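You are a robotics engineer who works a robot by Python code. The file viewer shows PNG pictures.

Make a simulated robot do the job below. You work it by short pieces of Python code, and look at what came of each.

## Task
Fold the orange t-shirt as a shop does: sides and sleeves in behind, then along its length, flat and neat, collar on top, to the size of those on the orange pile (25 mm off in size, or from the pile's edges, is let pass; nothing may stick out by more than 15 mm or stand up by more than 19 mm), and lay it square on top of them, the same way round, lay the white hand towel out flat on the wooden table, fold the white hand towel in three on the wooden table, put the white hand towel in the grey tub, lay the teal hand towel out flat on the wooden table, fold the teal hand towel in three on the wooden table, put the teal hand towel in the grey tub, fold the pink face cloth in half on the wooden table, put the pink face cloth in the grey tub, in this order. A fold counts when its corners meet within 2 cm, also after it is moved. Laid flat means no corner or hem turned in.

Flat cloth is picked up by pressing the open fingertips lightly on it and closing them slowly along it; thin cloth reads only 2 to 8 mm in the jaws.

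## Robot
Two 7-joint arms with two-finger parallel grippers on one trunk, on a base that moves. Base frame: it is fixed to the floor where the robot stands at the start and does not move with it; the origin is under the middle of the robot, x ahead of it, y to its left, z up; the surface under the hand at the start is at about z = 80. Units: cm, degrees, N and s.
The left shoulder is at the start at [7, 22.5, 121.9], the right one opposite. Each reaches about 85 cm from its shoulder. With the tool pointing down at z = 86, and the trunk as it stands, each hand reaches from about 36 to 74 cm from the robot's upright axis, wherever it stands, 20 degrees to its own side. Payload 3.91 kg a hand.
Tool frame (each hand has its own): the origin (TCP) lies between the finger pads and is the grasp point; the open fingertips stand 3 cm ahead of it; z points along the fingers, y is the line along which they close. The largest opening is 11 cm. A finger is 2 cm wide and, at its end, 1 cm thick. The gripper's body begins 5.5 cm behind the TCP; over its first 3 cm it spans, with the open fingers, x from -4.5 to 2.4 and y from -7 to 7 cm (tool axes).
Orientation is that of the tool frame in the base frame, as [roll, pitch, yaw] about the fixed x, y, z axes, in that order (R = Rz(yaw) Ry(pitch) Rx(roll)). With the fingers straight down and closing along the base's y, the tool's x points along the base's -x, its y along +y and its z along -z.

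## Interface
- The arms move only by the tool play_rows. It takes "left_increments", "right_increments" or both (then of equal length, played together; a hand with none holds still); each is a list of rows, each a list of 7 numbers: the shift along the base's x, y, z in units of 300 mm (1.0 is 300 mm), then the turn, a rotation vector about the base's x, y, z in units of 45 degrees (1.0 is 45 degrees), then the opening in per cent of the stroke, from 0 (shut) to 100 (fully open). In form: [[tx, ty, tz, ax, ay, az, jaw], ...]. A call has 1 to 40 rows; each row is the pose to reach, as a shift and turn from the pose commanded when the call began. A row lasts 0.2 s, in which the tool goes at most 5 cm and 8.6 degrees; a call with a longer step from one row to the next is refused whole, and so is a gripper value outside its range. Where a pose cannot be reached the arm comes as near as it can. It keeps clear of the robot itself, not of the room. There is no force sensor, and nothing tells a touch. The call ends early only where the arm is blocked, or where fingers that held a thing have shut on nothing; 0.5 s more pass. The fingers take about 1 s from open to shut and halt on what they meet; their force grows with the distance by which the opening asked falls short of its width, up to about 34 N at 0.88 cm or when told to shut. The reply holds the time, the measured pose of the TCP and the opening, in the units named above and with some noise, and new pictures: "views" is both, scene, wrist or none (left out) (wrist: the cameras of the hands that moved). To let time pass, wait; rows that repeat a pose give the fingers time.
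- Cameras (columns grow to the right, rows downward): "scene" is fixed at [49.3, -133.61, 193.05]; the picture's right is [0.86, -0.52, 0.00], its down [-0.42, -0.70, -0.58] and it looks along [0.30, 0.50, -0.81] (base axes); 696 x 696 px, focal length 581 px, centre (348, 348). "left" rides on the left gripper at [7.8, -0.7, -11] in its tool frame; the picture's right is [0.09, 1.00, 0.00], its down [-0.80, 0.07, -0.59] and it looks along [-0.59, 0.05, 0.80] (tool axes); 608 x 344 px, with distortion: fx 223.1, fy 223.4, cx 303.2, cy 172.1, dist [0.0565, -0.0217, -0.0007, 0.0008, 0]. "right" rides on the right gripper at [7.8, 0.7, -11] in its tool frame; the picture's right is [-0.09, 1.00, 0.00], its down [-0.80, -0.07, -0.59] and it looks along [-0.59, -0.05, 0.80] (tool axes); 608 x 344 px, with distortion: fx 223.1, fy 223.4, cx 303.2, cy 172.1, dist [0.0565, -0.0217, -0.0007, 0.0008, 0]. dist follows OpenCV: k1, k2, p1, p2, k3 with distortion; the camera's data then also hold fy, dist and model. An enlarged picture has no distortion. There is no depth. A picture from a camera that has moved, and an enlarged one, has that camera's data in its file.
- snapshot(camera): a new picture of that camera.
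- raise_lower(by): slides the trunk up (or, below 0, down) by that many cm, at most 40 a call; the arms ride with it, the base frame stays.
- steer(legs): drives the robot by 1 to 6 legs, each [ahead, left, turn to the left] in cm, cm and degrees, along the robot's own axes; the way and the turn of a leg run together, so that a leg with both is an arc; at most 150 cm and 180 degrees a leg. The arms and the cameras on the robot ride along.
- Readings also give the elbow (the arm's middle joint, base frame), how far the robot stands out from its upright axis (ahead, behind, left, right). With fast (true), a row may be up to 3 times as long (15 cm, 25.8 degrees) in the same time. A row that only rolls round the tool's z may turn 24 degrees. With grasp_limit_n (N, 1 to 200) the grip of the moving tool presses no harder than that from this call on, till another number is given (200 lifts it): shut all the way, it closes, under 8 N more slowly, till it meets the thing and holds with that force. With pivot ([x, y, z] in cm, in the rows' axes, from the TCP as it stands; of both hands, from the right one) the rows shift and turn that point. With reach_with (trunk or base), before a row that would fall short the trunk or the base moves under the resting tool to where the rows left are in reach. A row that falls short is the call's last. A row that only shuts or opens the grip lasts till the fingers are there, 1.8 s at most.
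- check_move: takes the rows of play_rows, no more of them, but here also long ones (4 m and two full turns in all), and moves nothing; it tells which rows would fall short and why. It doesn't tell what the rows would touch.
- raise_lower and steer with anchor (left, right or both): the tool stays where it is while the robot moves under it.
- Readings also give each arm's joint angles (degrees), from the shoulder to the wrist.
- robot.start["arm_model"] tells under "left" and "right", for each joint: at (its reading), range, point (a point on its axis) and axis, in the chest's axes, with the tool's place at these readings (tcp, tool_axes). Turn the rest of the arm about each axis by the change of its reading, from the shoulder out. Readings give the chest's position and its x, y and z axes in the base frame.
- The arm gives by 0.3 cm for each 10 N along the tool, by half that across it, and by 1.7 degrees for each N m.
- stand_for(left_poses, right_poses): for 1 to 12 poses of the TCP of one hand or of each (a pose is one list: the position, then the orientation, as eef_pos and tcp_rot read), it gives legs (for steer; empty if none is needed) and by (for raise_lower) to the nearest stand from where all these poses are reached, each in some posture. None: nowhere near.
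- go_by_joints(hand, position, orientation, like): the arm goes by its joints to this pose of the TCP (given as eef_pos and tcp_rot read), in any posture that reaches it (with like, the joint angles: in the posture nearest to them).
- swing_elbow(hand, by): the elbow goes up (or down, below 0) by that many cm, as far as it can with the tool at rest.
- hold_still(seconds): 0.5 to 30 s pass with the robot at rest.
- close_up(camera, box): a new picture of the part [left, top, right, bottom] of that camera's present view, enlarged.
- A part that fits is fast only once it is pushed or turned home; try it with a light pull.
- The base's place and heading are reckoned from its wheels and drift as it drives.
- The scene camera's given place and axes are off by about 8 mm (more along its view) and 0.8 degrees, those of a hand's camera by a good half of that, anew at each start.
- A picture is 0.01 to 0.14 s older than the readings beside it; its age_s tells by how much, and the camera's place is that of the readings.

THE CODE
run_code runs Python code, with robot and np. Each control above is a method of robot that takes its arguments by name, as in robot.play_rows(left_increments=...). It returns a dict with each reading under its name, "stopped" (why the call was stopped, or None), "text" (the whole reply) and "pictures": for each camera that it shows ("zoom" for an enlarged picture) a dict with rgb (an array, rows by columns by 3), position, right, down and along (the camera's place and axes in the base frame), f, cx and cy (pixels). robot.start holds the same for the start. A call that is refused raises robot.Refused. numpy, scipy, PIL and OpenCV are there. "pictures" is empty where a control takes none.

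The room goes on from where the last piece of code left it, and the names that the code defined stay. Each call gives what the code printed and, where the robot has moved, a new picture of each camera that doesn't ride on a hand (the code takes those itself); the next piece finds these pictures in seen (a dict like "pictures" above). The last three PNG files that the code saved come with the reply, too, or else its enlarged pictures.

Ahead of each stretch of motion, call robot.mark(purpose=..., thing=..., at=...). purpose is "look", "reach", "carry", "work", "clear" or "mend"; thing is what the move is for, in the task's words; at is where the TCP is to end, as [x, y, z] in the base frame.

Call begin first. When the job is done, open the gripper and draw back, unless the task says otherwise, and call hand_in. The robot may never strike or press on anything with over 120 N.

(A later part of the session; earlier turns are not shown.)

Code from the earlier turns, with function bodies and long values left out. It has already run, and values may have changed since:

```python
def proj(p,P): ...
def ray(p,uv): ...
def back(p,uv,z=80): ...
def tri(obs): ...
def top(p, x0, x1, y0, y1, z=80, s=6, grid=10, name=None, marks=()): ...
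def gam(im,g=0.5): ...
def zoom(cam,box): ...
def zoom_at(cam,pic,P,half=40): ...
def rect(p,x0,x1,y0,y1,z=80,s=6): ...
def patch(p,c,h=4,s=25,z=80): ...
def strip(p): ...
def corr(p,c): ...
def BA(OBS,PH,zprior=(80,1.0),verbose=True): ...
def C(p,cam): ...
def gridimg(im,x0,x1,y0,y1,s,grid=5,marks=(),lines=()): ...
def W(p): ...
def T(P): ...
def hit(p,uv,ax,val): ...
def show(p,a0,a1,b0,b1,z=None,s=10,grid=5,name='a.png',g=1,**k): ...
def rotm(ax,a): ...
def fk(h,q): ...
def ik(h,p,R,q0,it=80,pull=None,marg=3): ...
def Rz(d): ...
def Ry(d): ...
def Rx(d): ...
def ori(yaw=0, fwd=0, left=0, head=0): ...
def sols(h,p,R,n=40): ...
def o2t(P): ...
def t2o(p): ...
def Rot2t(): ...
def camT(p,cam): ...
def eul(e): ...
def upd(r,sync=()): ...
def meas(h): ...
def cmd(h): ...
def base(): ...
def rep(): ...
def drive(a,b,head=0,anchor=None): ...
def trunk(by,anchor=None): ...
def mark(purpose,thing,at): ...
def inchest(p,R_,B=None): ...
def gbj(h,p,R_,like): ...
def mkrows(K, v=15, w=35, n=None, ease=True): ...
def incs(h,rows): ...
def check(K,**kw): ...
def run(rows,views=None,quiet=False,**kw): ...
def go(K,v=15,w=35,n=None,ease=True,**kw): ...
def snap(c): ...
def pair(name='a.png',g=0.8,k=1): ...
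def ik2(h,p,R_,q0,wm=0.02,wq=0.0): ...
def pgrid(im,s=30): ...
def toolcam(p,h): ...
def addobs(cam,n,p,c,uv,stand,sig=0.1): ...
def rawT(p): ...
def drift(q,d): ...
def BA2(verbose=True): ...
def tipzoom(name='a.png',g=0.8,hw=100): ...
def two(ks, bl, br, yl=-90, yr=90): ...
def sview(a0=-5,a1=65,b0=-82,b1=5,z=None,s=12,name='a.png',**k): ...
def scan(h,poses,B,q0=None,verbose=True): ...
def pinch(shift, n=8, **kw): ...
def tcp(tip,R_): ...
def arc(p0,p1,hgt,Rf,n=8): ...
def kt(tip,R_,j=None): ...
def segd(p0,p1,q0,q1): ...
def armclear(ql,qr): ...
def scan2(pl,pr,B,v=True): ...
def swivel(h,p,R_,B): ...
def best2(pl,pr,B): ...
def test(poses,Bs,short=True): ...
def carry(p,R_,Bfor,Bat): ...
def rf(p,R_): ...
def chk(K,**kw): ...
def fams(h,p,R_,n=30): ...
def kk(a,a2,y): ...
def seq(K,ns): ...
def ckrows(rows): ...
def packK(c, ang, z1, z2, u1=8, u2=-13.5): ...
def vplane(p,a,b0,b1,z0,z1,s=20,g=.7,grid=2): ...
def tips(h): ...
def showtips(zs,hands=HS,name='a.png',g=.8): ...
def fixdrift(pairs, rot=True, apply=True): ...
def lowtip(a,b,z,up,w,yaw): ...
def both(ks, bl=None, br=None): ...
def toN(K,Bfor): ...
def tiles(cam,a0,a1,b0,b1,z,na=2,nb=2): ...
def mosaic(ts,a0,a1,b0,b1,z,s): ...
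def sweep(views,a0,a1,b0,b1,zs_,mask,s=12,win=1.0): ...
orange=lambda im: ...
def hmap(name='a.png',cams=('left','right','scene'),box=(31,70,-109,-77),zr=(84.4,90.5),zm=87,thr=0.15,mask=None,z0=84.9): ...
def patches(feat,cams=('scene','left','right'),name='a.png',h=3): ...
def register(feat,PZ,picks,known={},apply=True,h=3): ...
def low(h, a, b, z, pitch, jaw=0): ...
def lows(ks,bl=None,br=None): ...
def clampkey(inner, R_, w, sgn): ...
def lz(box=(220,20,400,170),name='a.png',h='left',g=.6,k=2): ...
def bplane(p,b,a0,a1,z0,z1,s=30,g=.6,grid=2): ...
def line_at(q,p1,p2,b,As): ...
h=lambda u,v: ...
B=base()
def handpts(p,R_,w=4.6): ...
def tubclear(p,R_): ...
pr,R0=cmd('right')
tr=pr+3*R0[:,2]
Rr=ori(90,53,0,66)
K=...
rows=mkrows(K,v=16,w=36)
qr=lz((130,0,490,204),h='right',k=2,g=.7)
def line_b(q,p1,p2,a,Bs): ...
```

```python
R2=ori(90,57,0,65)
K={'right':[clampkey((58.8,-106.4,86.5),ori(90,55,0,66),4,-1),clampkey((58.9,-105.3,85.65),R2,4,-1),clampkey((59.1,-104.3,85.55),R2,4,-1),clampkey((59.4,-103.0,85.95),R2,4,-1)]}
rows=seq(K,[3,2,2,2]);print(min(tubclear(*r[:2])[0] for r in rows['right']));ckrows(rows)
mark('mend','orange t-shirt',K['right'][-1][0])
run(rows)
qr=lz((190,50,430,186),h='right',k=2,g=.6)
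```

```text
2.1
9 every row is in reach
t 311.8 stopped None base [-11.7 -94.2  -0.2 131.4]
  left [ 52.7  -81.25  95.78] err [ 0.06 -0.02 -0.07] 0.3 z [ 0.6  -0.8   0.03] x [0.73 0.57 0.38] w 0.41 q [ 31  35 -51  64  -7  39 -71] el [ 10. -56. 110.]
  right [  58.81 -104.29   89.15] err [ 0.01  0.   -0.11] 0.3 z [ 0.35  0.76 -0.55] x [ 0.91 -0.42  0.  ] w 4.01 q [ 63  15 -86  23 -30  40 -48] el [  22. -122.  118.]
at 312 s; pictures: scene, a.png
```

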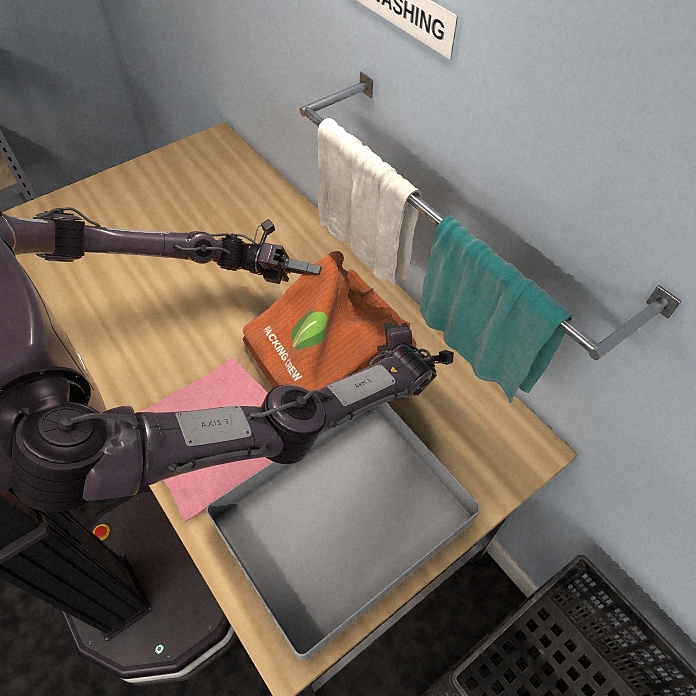

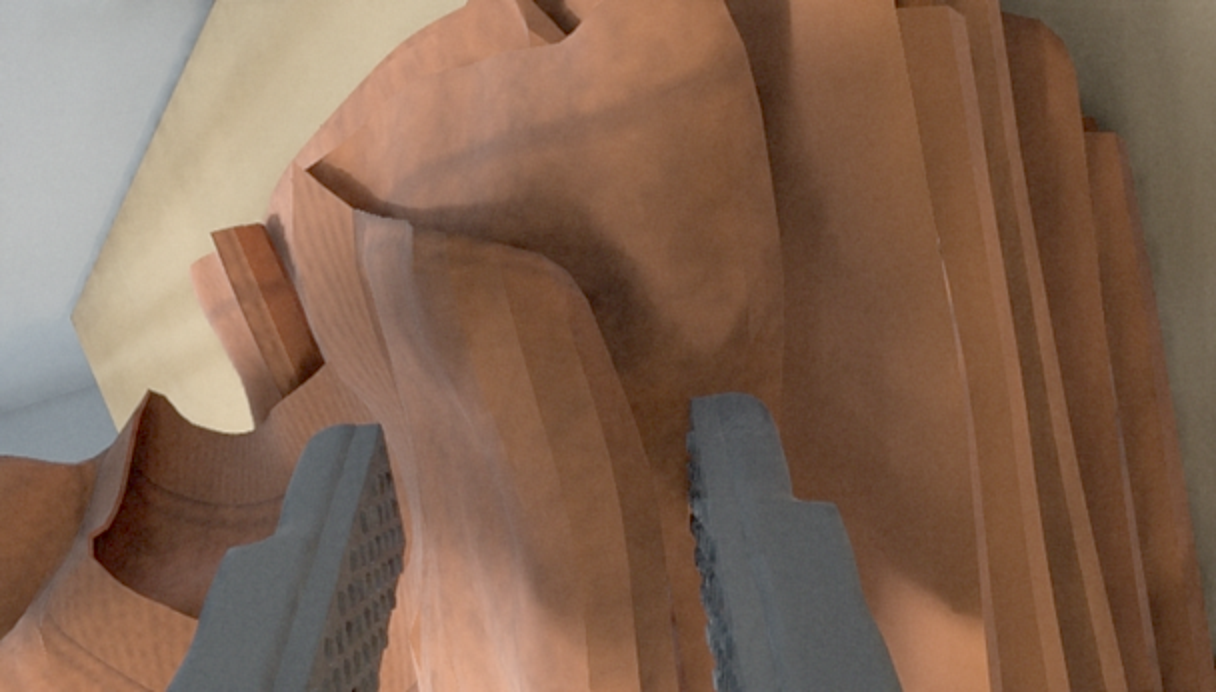

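```python
print(qr['position'])
print('top sil',line_b(qr,h(625,390),h(665,530),59.3,[-105,-104,-103,-102,-101]))
print('bottom sil',line_b(qr,h(775,200),h(785,370),59.3,[-106,-105,-104,-103,-102]))
print('pile sil',line_b(qr,h(935,230),h(975,430),59.3,[-107,-106,-105]))
for nm,uv in(('sh corner',(565,270)),('collar tip R',(295,165))):
    print(nm,[back(qr,h(*uv),z).round(1) for z in(86,87,88)])
sview(26,72,-118,-70,z=86.5,s=18,name='b.png',g=.7)
qr1=lz((150,0,490,192),h='right',k=2,g=.6)
```

```text
[  61.68902951 -116.40011331   94.13611078]
top sil [(-105, 87.43), (-104, 86.84), (-103, 86.25), (-102, 85.66), (-101, 85.06)]
bottom sil [(-106, 86.25), (-105, 85.43), (-104, 84.61), (-103, 83.79), (-102, 82.97)]
pile sil [(-107, 84.4), (-106, 83.35), (-105, 82.31)]
sh corner [array([  62.3, -102. ,   86. ]), array([  62.3, -103.8,   87. ]), array([  62.2, -105.6,   88. ])]
collar tip R [array([ 66.2, -92.8,  86. ]), array([ 65.7, -95.7,  87. ]), array([ 65.1, -98.6,  88. ])]
at 312 s; pictures: b.png, a.png
```

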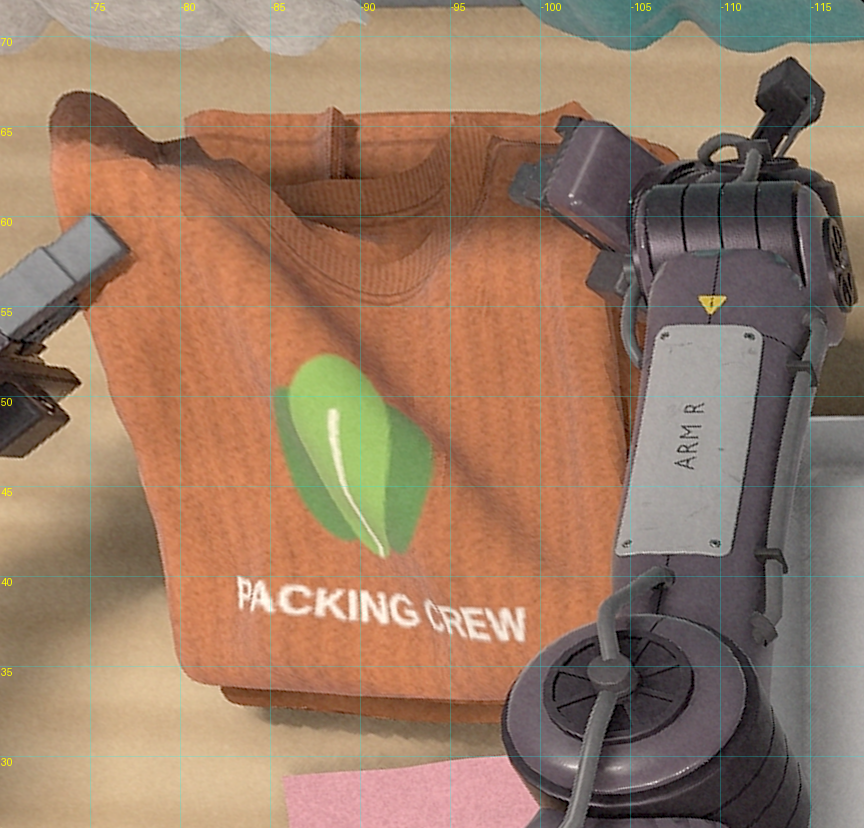

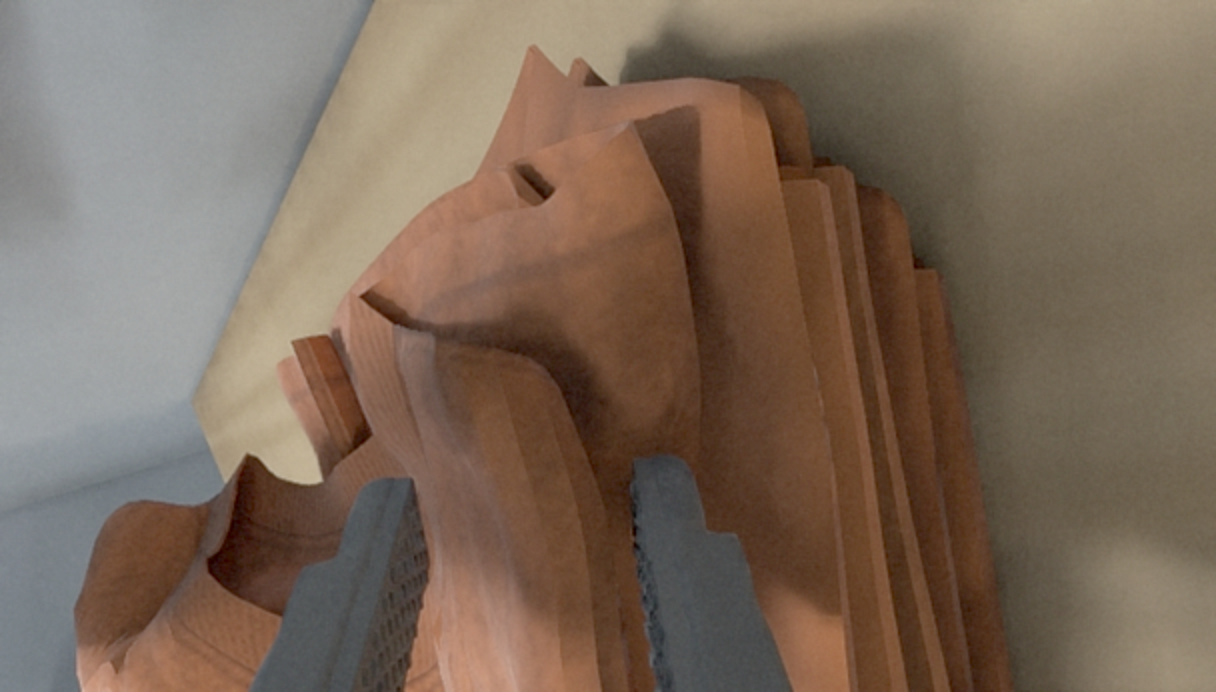

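```python
pr,Rr=cmd('right');up=-Rr[:,1]
pinch({'right':-up*1.75+Rr[:,2]*0.2+[0,0.2,0.15]},n=6)
qr=lz((220,80,400,182),h='right',k=2,g=.6)
```

```text
t 313.9 stopped None base [-11.7 -94.2  -0.2 131.4]
  left [ 52.69 -81.24  95.78] err [ 0.05 -0.01 -0.07] 0.3 z [ 0.6  -0.8   0.03] x [0.73 0.57 0.38] w 0.41 q [ 31  35 -51  64  -7  39 -71] el [ 10. -56. 110.]
  right [  58.42 -104.8    87.77] err [-0.04  0.01 -0.06] 0.1 z [ 0.35  0.76 -0.54] x [ 0.91 -0.42  0.  ] w 0.48 q [ 62  13 -88  19 -28  43 -48] el [  22. -121.  118.]
at 314 s; pictures: scene, a.png
```

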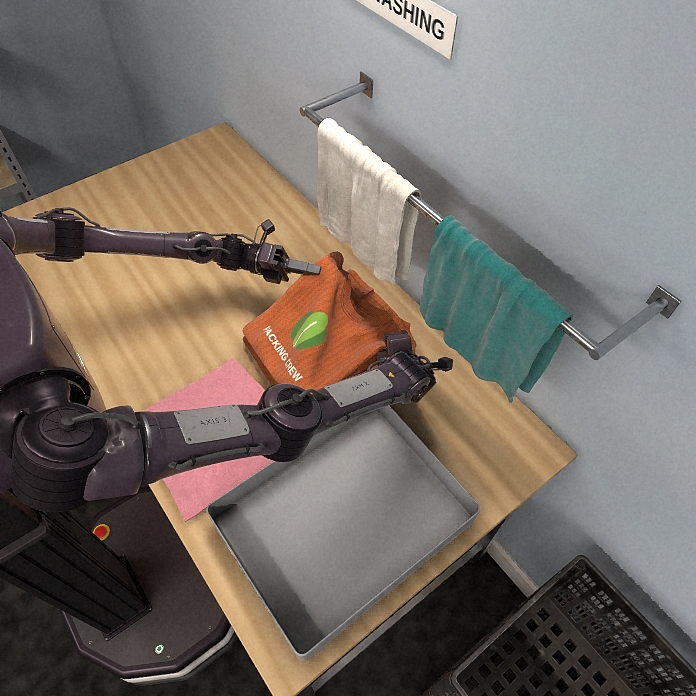

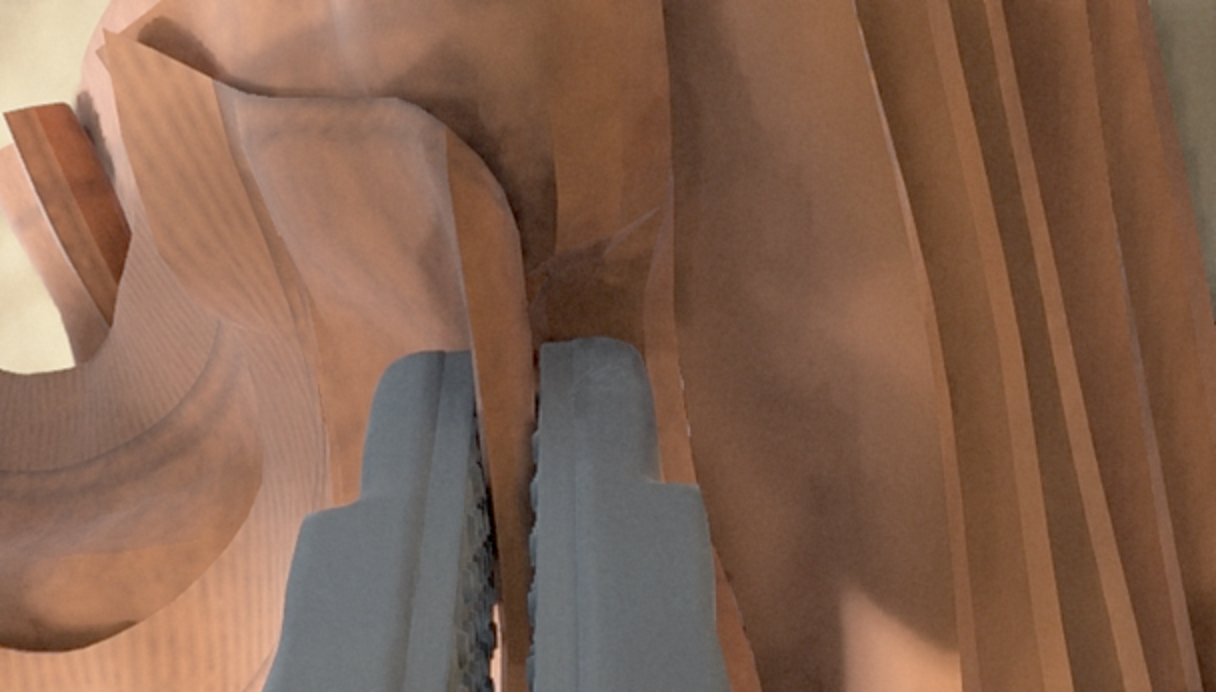

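```python
pr,Rr=cmd('right');tr=pr+3*Rr[:,2];print(tr)
K={'right':[kt(tr+[-0.1,-0.5,-0.35],Rr),kt(tr+[-0.5,-2.7,-0.35],Rr)]}
rows=seq(K,[2,4]);print(min(tubclear(*r[:2])[0] for r in rows['right']));ckrows(rows)
run(rows)
qr=lz((150,0,490,192),h='right',k=2,g=.6)
sview(26,72,-118,-70,z=86.5,s=18,name='b.png',g=.7)
```

```text
[  59.5284311  -102.52457862   86.20073983]
1.8
6 every row is in reach
t 315.6 stopped None base [-11.7 -94.2  -0.2 131.4]
  left [ 52.69 -81.3   95.77] err [ 0.04 -0.07 -0.08] 0.3 z [ 0.6  -0.8   0.03] x [0.73 0.57 0.38] w 0.41 q [ 31  35 -51  64  -7  39 -71] el [ 10. -56. 110.]
  right [  57.94 -107.5    87.39] err [-0.02  0.   -0.09] 0.2 z [ 0.36  0.76 -0.54] x [ 0.91 -0.42  0.  ] w 0.48 q [ 62  17 -90  22 -26  45 -46] el [  21. -123.  118.]
at 316 s; pictures: scene, a.png, b.png
```

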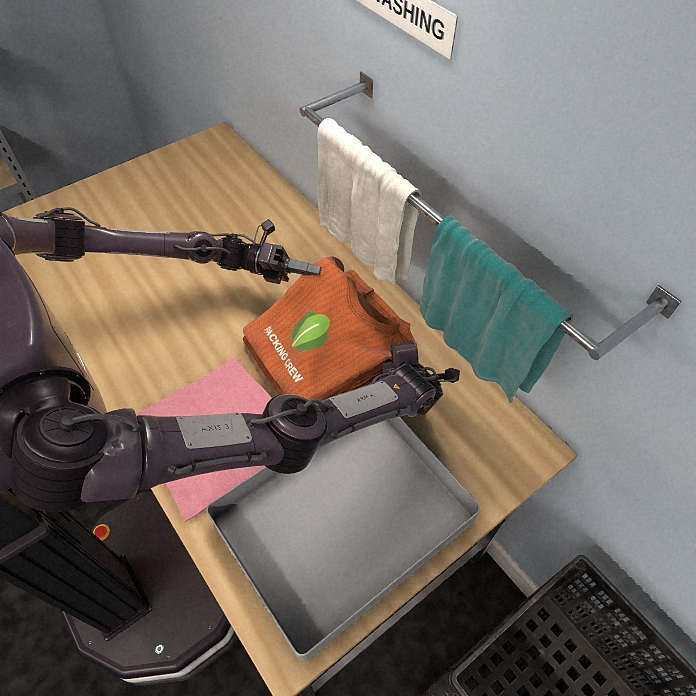

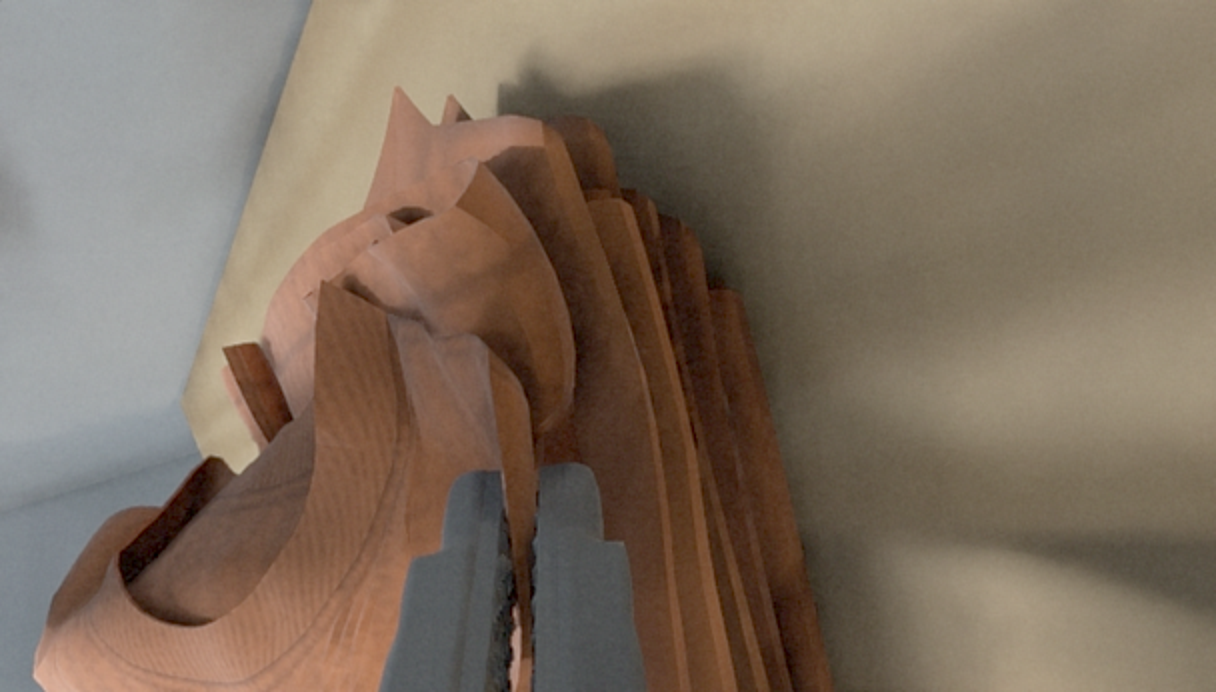

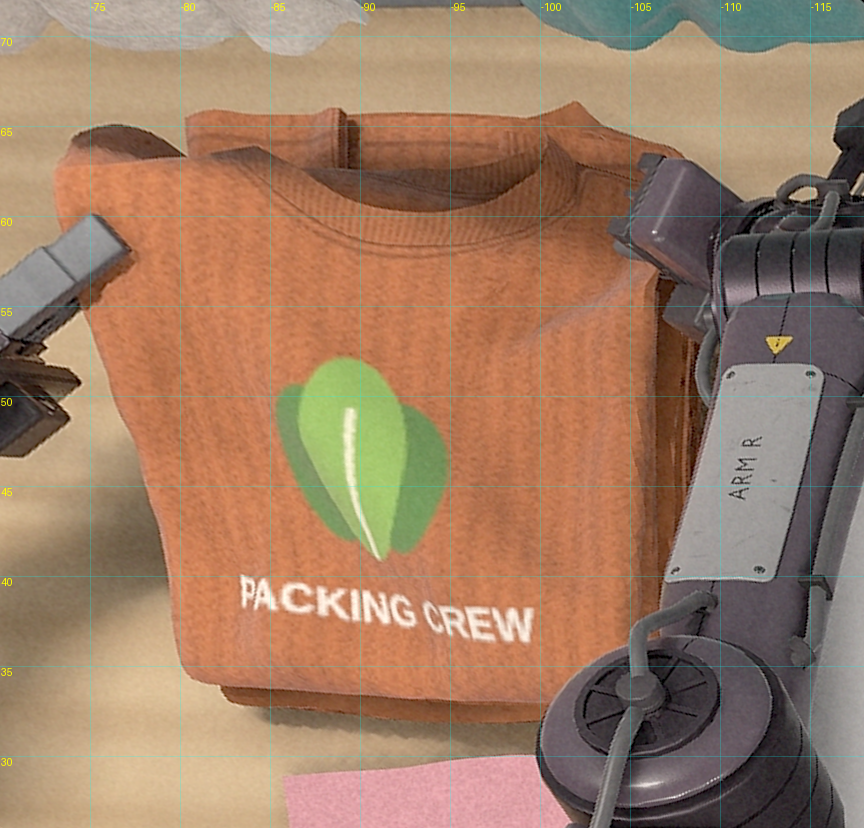

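```python
print('hem corner',[back(qr,h(478,160),z).round(1) for z in(85,86,87)])
pr,Rr=cmd('right');tr=pr+3*Rr[:,2];pl,Rl=cmd('left');tl=pl+3*Rl[:,2];print(tr,tl)
K={'right':[kt(tr+[0.4,-1.0,2.6],ori(90,62,0,63))],'left':[kt(tl+[0.6,0,-1.5],Ry(5)@Rl)]}
rows=mkrows(K,n=5);print(min(tubclear(*r[:2])[0] for r in rows['right']));ckrows(rows)
run(rows)
qr=lz((150,0,490,192),h='right',k=2,g=.6)
sview(26,72,-118,-70,z=86.5,s=18,name='b.png',g=.7)
```

```text
hem corner [array([  64.9, -106.5,   85. ]), array([  64.3, -108.3,   86. ]), array([  63.7, -110.1,   87. ])]
[  59.0284311  -105.22457862   85.85073983] [ 54.45690501 -83.6240243   95.93185165]
1.8
5 every row is in reach
t 319.6 stopped None base [-11.7 -94.2  -0.2 131.4]
  left [ 53.3  -81.28  94.42] err [ 0.06 -0.05 -0.09] 0.4 z [ 0.6  -0.8  -0.02] x [0.76 0.56 0.33] w 0.41 q [ 33  34 -52  61 -10  38 -69] el [ 10. -56. 110.]
  right [  58.18 -108.59   89.77] err [-0.05 -0.   -0.09] 0.1 z [ 0.4   0.79 -0.47] x [ 0.89 -0.45 -0.  ] w 0.48 q [ 60  23 -83  31 -26  42 -47] el [  20. -127.  118.]
at 320 s; pictures: scene, a.png, b.png
```

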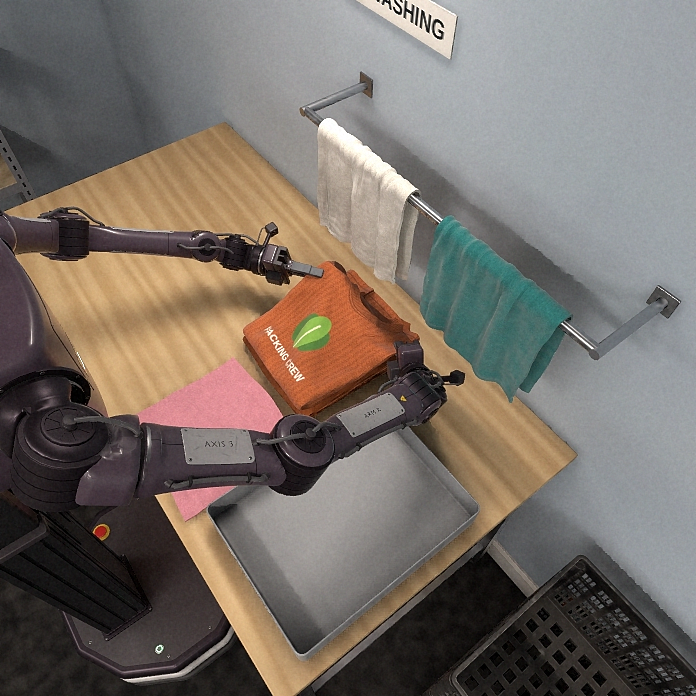

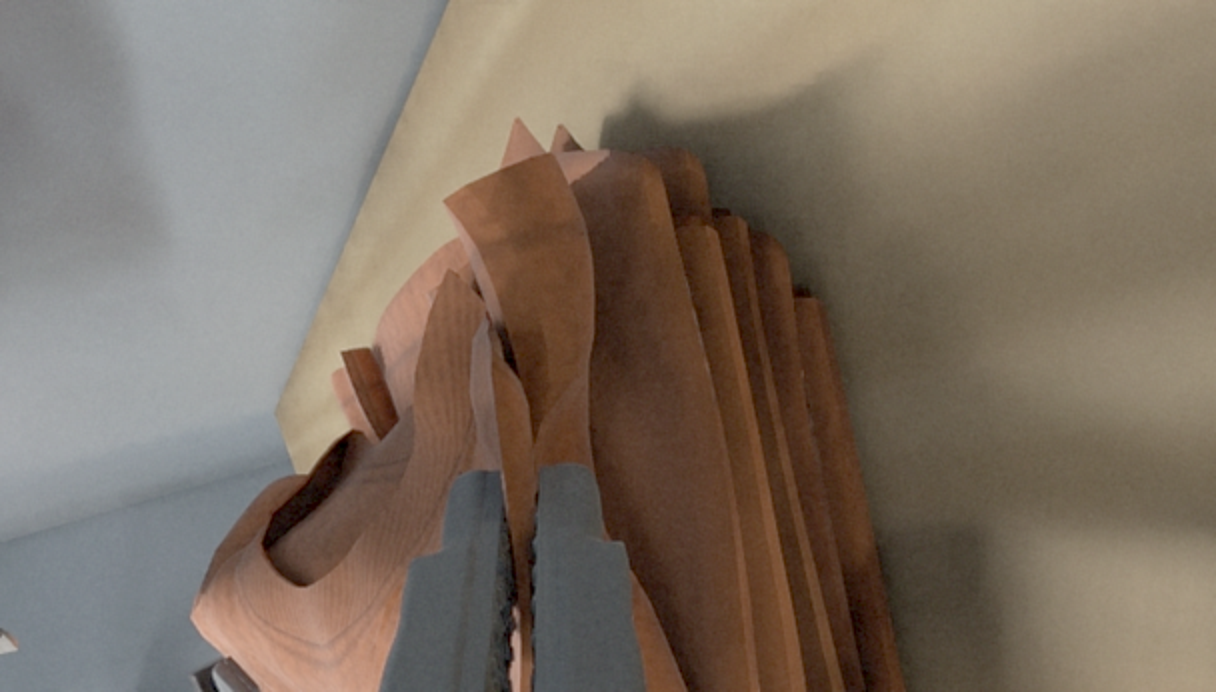

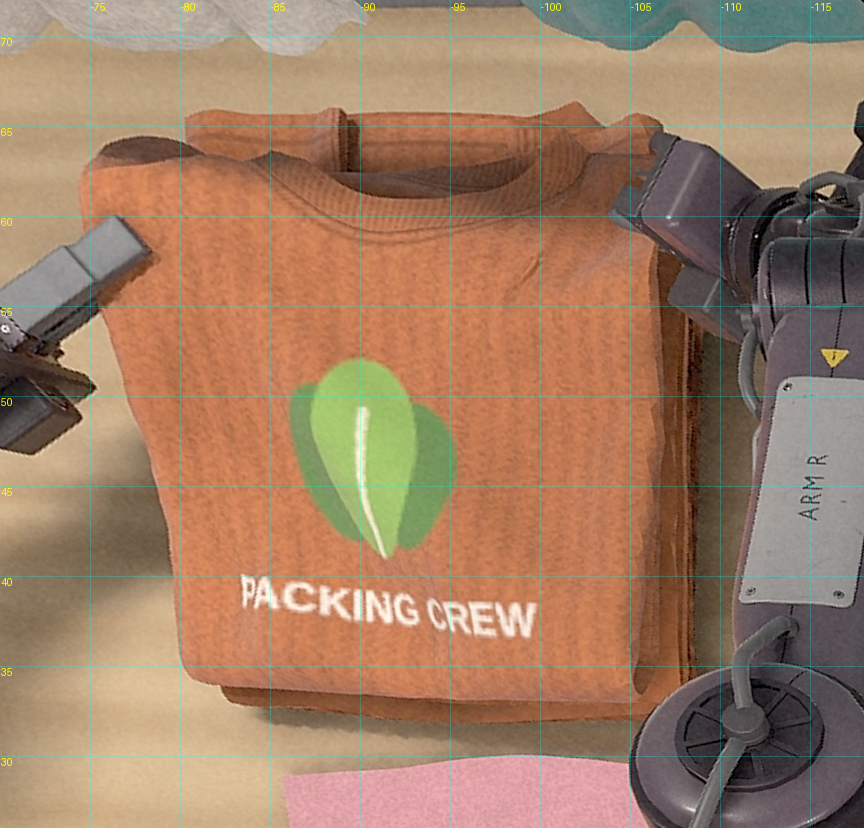

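```python
pr,Rr=cmd('right');tr=pr+3*Rr[:,2];pl,Rl=cmd('left');tl=pl+3*Rl[:,2];print(tr,tl)
R3=ori(90,68,0,62);up=-R3[:,1]
K={'right':[kt(tr+[0,0,0.5],R3,0),kt(tr+[0,0,0.7]+up*0.5,R3,14),kt(tr+[0,0,1.7]+up*0.55,R3,15)],'left':[kt(tl+[0,-0.8,-0.3],Rl),kt(tl+[0,-1.2,-0.3],Rl),kt(tl+[0,-1.2,-0.3],Rl)]}
rows=seq(K,[2,3,3]);print(min(tubclear(*r[:2])[0] for r in rows['right']));ckrows(rows)
run(rows)
qr=lz((150,0,490,192),h='right',k=2,g=.6)
```

```text
[  59.4284311  -106.22457862   88.45073983] [ 55.05690501 -83.6240243   94.43185165]
1.7
8 every row is in reach
t 321.9 stopped None base [-11.7 -94.2  -0.2 131.4]
  left [ 53.32 -82.45  94.17] err [ 0.07 -0.02 -0.04] 0.3 z [ 0.6  -0.8  -0.02] x [0.76 0.56 0.32] w 0.41 q [ 33  33 -53  61  -9  37 -69] el [ 11. -57. 110.]
  right [  58.12 -108.53   91.7 ] err [-0.1  -0.03 -0.08] 0.3 z [ 0.44  0.82 -0.37] x [ 0.88 -0.47  0.  ] w 1.56 q [ 57  27 -77  37 -23  42 -47] el [  19. -128.  117.]
at 322 s; pictures: scene, a.png
```

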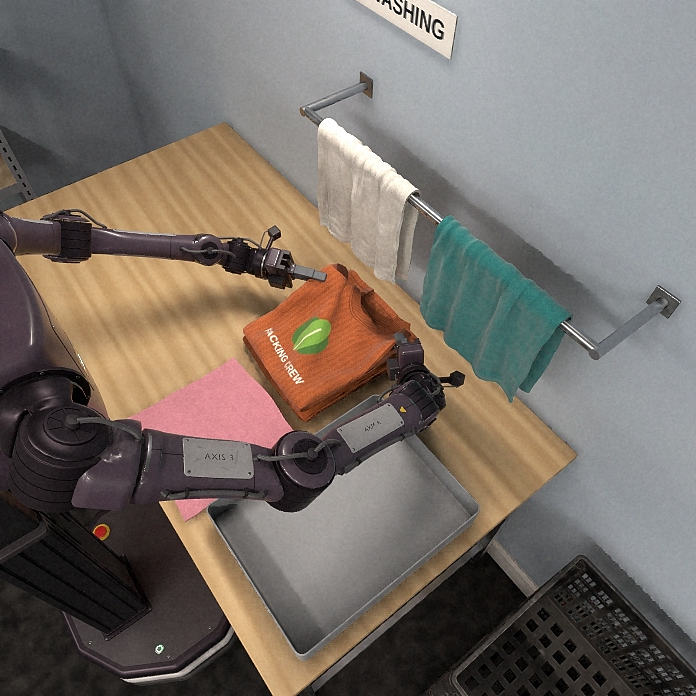

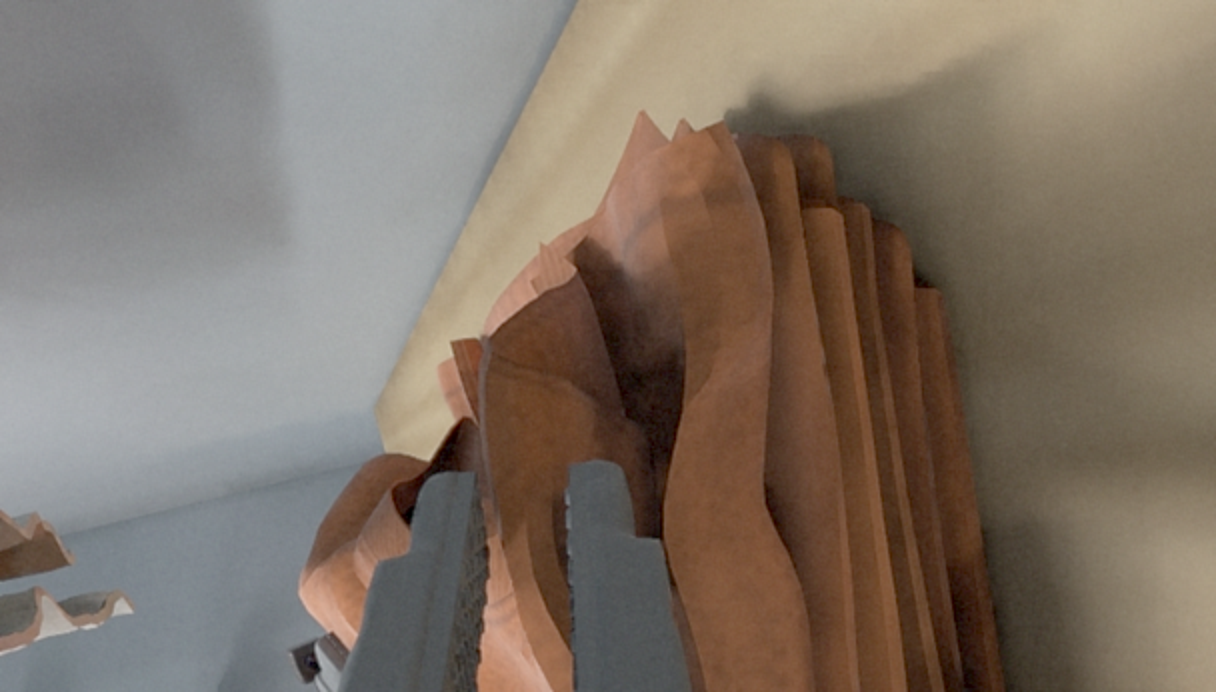

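```python
pr,Rr=cmd('right')
pinch({'right':Rr[:,2]*0.5+[0,0,0.1]},n=3)
qr=lz((150,0,490,192),h='right',k=2,g=.6)
sview(26,72,-118,-70,z=86.5,s=18,name='b.png',g=.7)
```

```text
t 323.3 stopped None base [-11.7 -94.2  -0.2 131.4]
  left [ 53.31 -82.46  94.15] err [ 0.07 -0.03 -0.06] 0.3 z [ 0.6  -0.8  -0.02] x [0.76 0.56 0.32] w 0.41 q [ 33  32 -53  61  -9  37 -69] el [ 11. -57. 110.]
  right [  58.4  -108.11   91.66] err [-0.03 -0.02 -0.04] 0.3 z [ 0.44  0.82 -0.37] x [ 0.88 -0.47 -0.  ] w 0.31 q [ 58  26 -78  36 -23  43 -47] el [  19. -128.  117.]
at 323 s; pictures: scene, a.png, b.png
```

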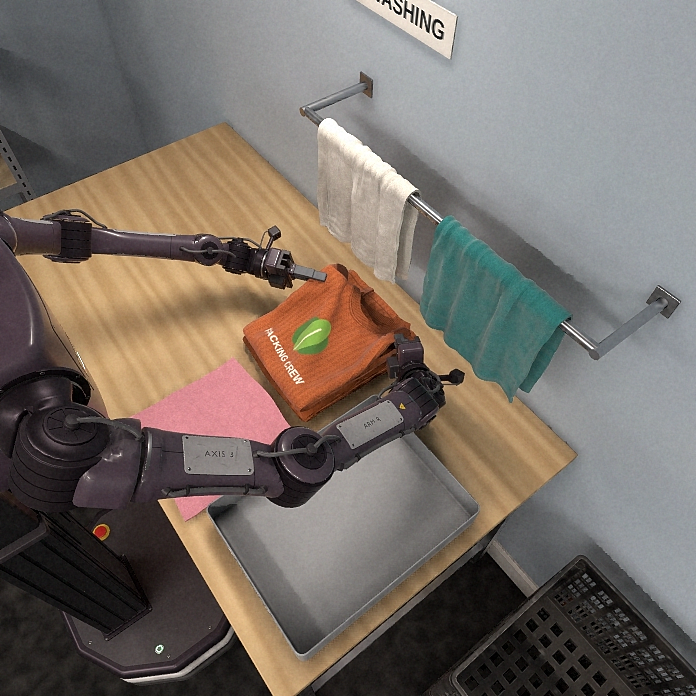

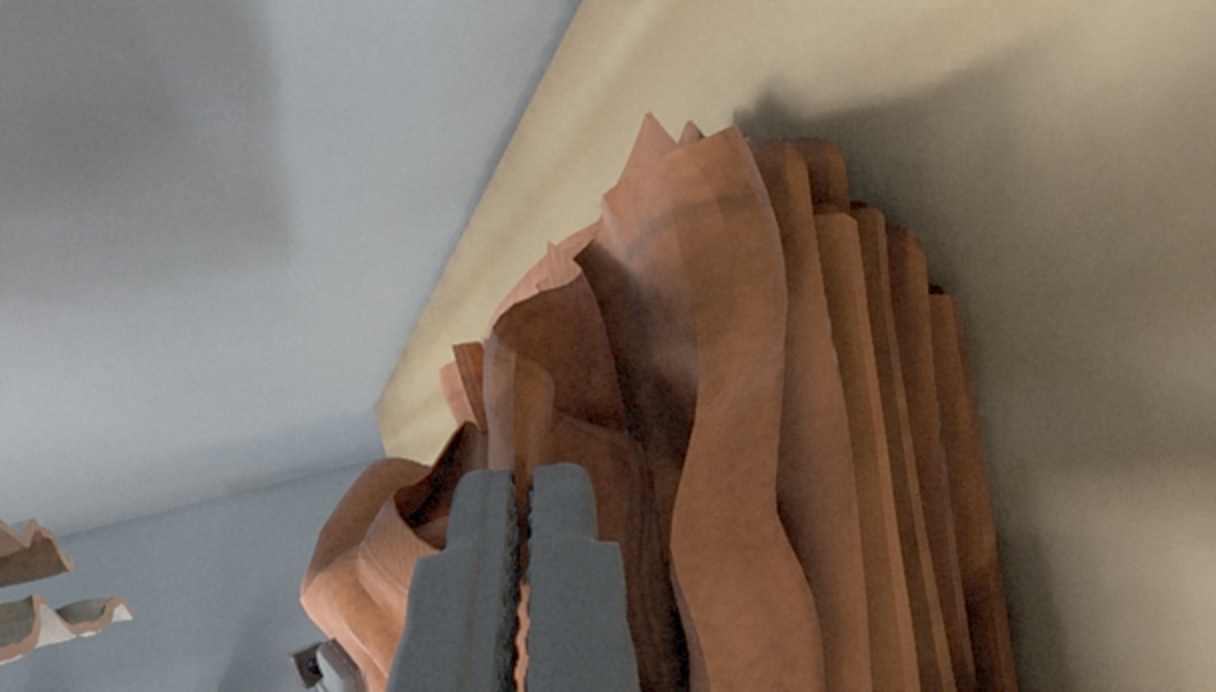

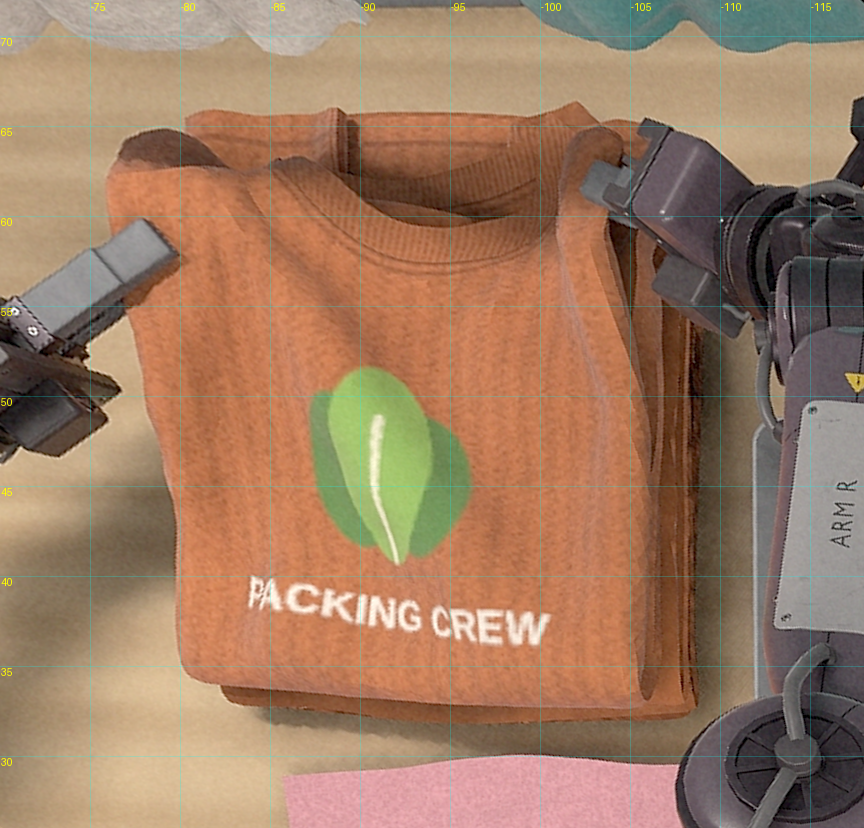

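```python
pr,Rr=cmd('right');tr=pr+3*Rr[:,2];pl,Rl=cmd('left');tl=pl+3*Rl[:,2];print(tr,tl)
RL0=ori(-90,75,0,-56);RR0=ori(90,66,0,60)
K={'right':[kt((60.2,-105.9,92.3),Ry(-6)@RR0),kt((61.4,-106,91.8),Ry(-8)@RR0)],'left':[kt((55.8,-82.8,94.3),Ry(-22)@RL0),kt((57.9,-82.3,92.8),Ry(-18)@RL0)]}
rows=mkrows(K,n=8);print([tubclear(*r[:2]) for r in rows['right']]);ckrows(rows)
mark('mend','orange t-shirt',K['right'][-1][0])
run(rows)
pair('a.png',k=1.7,g=.7)
sview(26,72,-118,-70,z=86.5,s=18,name='b.png',g=.7)
```

```text
[  59.74280126 -105.63333435   90.57338766] [ 55.05690501 -84.8240243   94.13185165]
[(2.0, 100.5), (2.1, 101.2), (2.2, 101.8), (2.4, 102.1), (2.7, 102.0), (3.1, 101.9), (3.5, 102.7), (3.7, 102.5)]
8 every row is in reach
t 325.8 stopped None base [-11.7 -94.2  -0.2 131.4]
  left [ 56.21 -79.94  92.96] err [ 0.09 -0.04 -0.08] 0.2 z [ 0.59 -0.8  -0.08] x [0.79 0.56 0.26] w 0.41 q [ 40  30 -55  49 -14  41 -67] el [ 13. -58. 112.]
  right [  59.84 -108.46   92.69] err [-0.03 -0.09 -0.13] 0.3 z [ 0.51  0.79 -0.34] x [ 0.85 -0.5   0.12] w 0.31 q [ 56  27 -75  38 -18  39 -50] el [  19. -128.  116.]
at 327 s; pictures: scene, a.png, b.png
```

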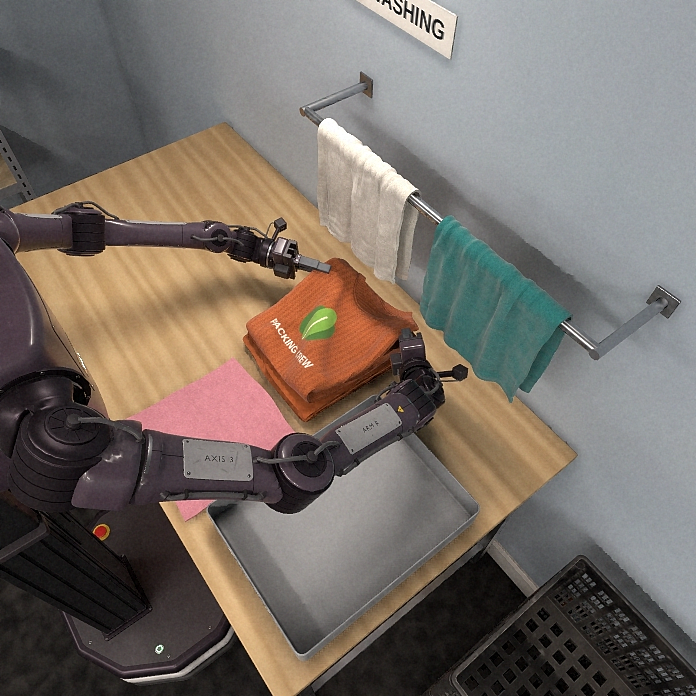

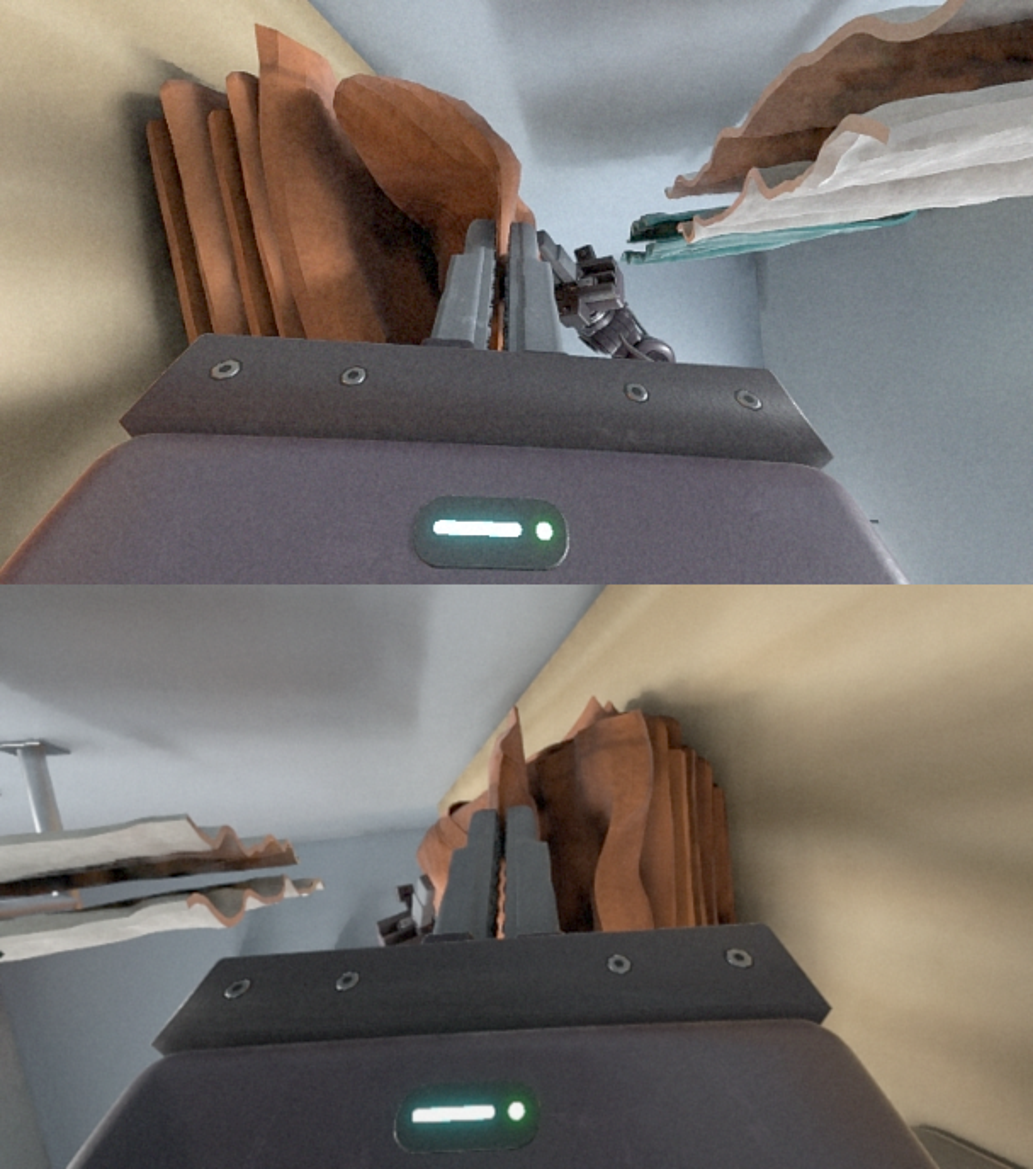

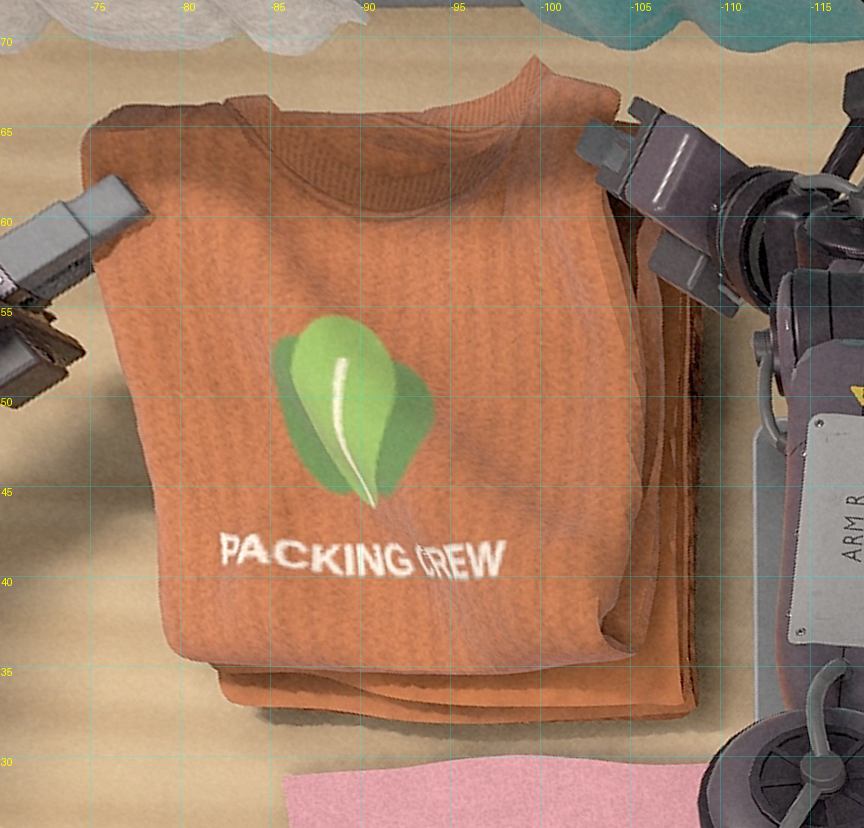

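```python
RL0=ori(-90,76,0,-56);RR0=ori(90,62,0,61)
K={'right':[kt((61.5,-106.0,89.3),Ry(-6)@RR0),kt((61.2,-105.9,87.0),RR0)],'left':[kt((58.1,-82.3,90.2),Ry(-18)@RL0),kt((57.7,-82.4,87.4),Ry(-3)@RL0)]}
rows=mkrows(K,n=9);print([tubclear(*r[:2])[0] for r in rows['right']]);ckrows(rows)
mark('mend','orange t-shirt',K['right'][-1][0])
run(rows)
pair('a.png',k=1.7,g=.7)
sview(26,72,-118,-70,z=86.5,s=18,name='b.png',g=.7)
```

```text
[3.7, 3.7, 3.7, 3.6, 3.6, 3.5, 3.4, 3.3, 3.2]
9 every row is in reach
t 331.4 stopped None base [-11.7 -94.2  -0.2 131.4]
  left [ 56.13 -79.98  88.  ] err [ 0.09  0.01 -0.04] 0.3 z [ 0.56 -0.8  -0.21] x [0.83 0.56 0.04] w 0.41 q [ 44  24 -59  36 -21  43 -60] el [ 16. -61. 112.]
  right [  60.16 -108.21   88.16] err [ 0.24  0.01 -0.25] 0.1 z [ 0.43  0.77 -0.47] x [ 0.88 -0.48  0.  ] w 0.31 q [ 60  11 -96  11 -10  52 -32] el [  21. -120.  117.]
at 332 s; pictures: scene, a.png, b.png
```

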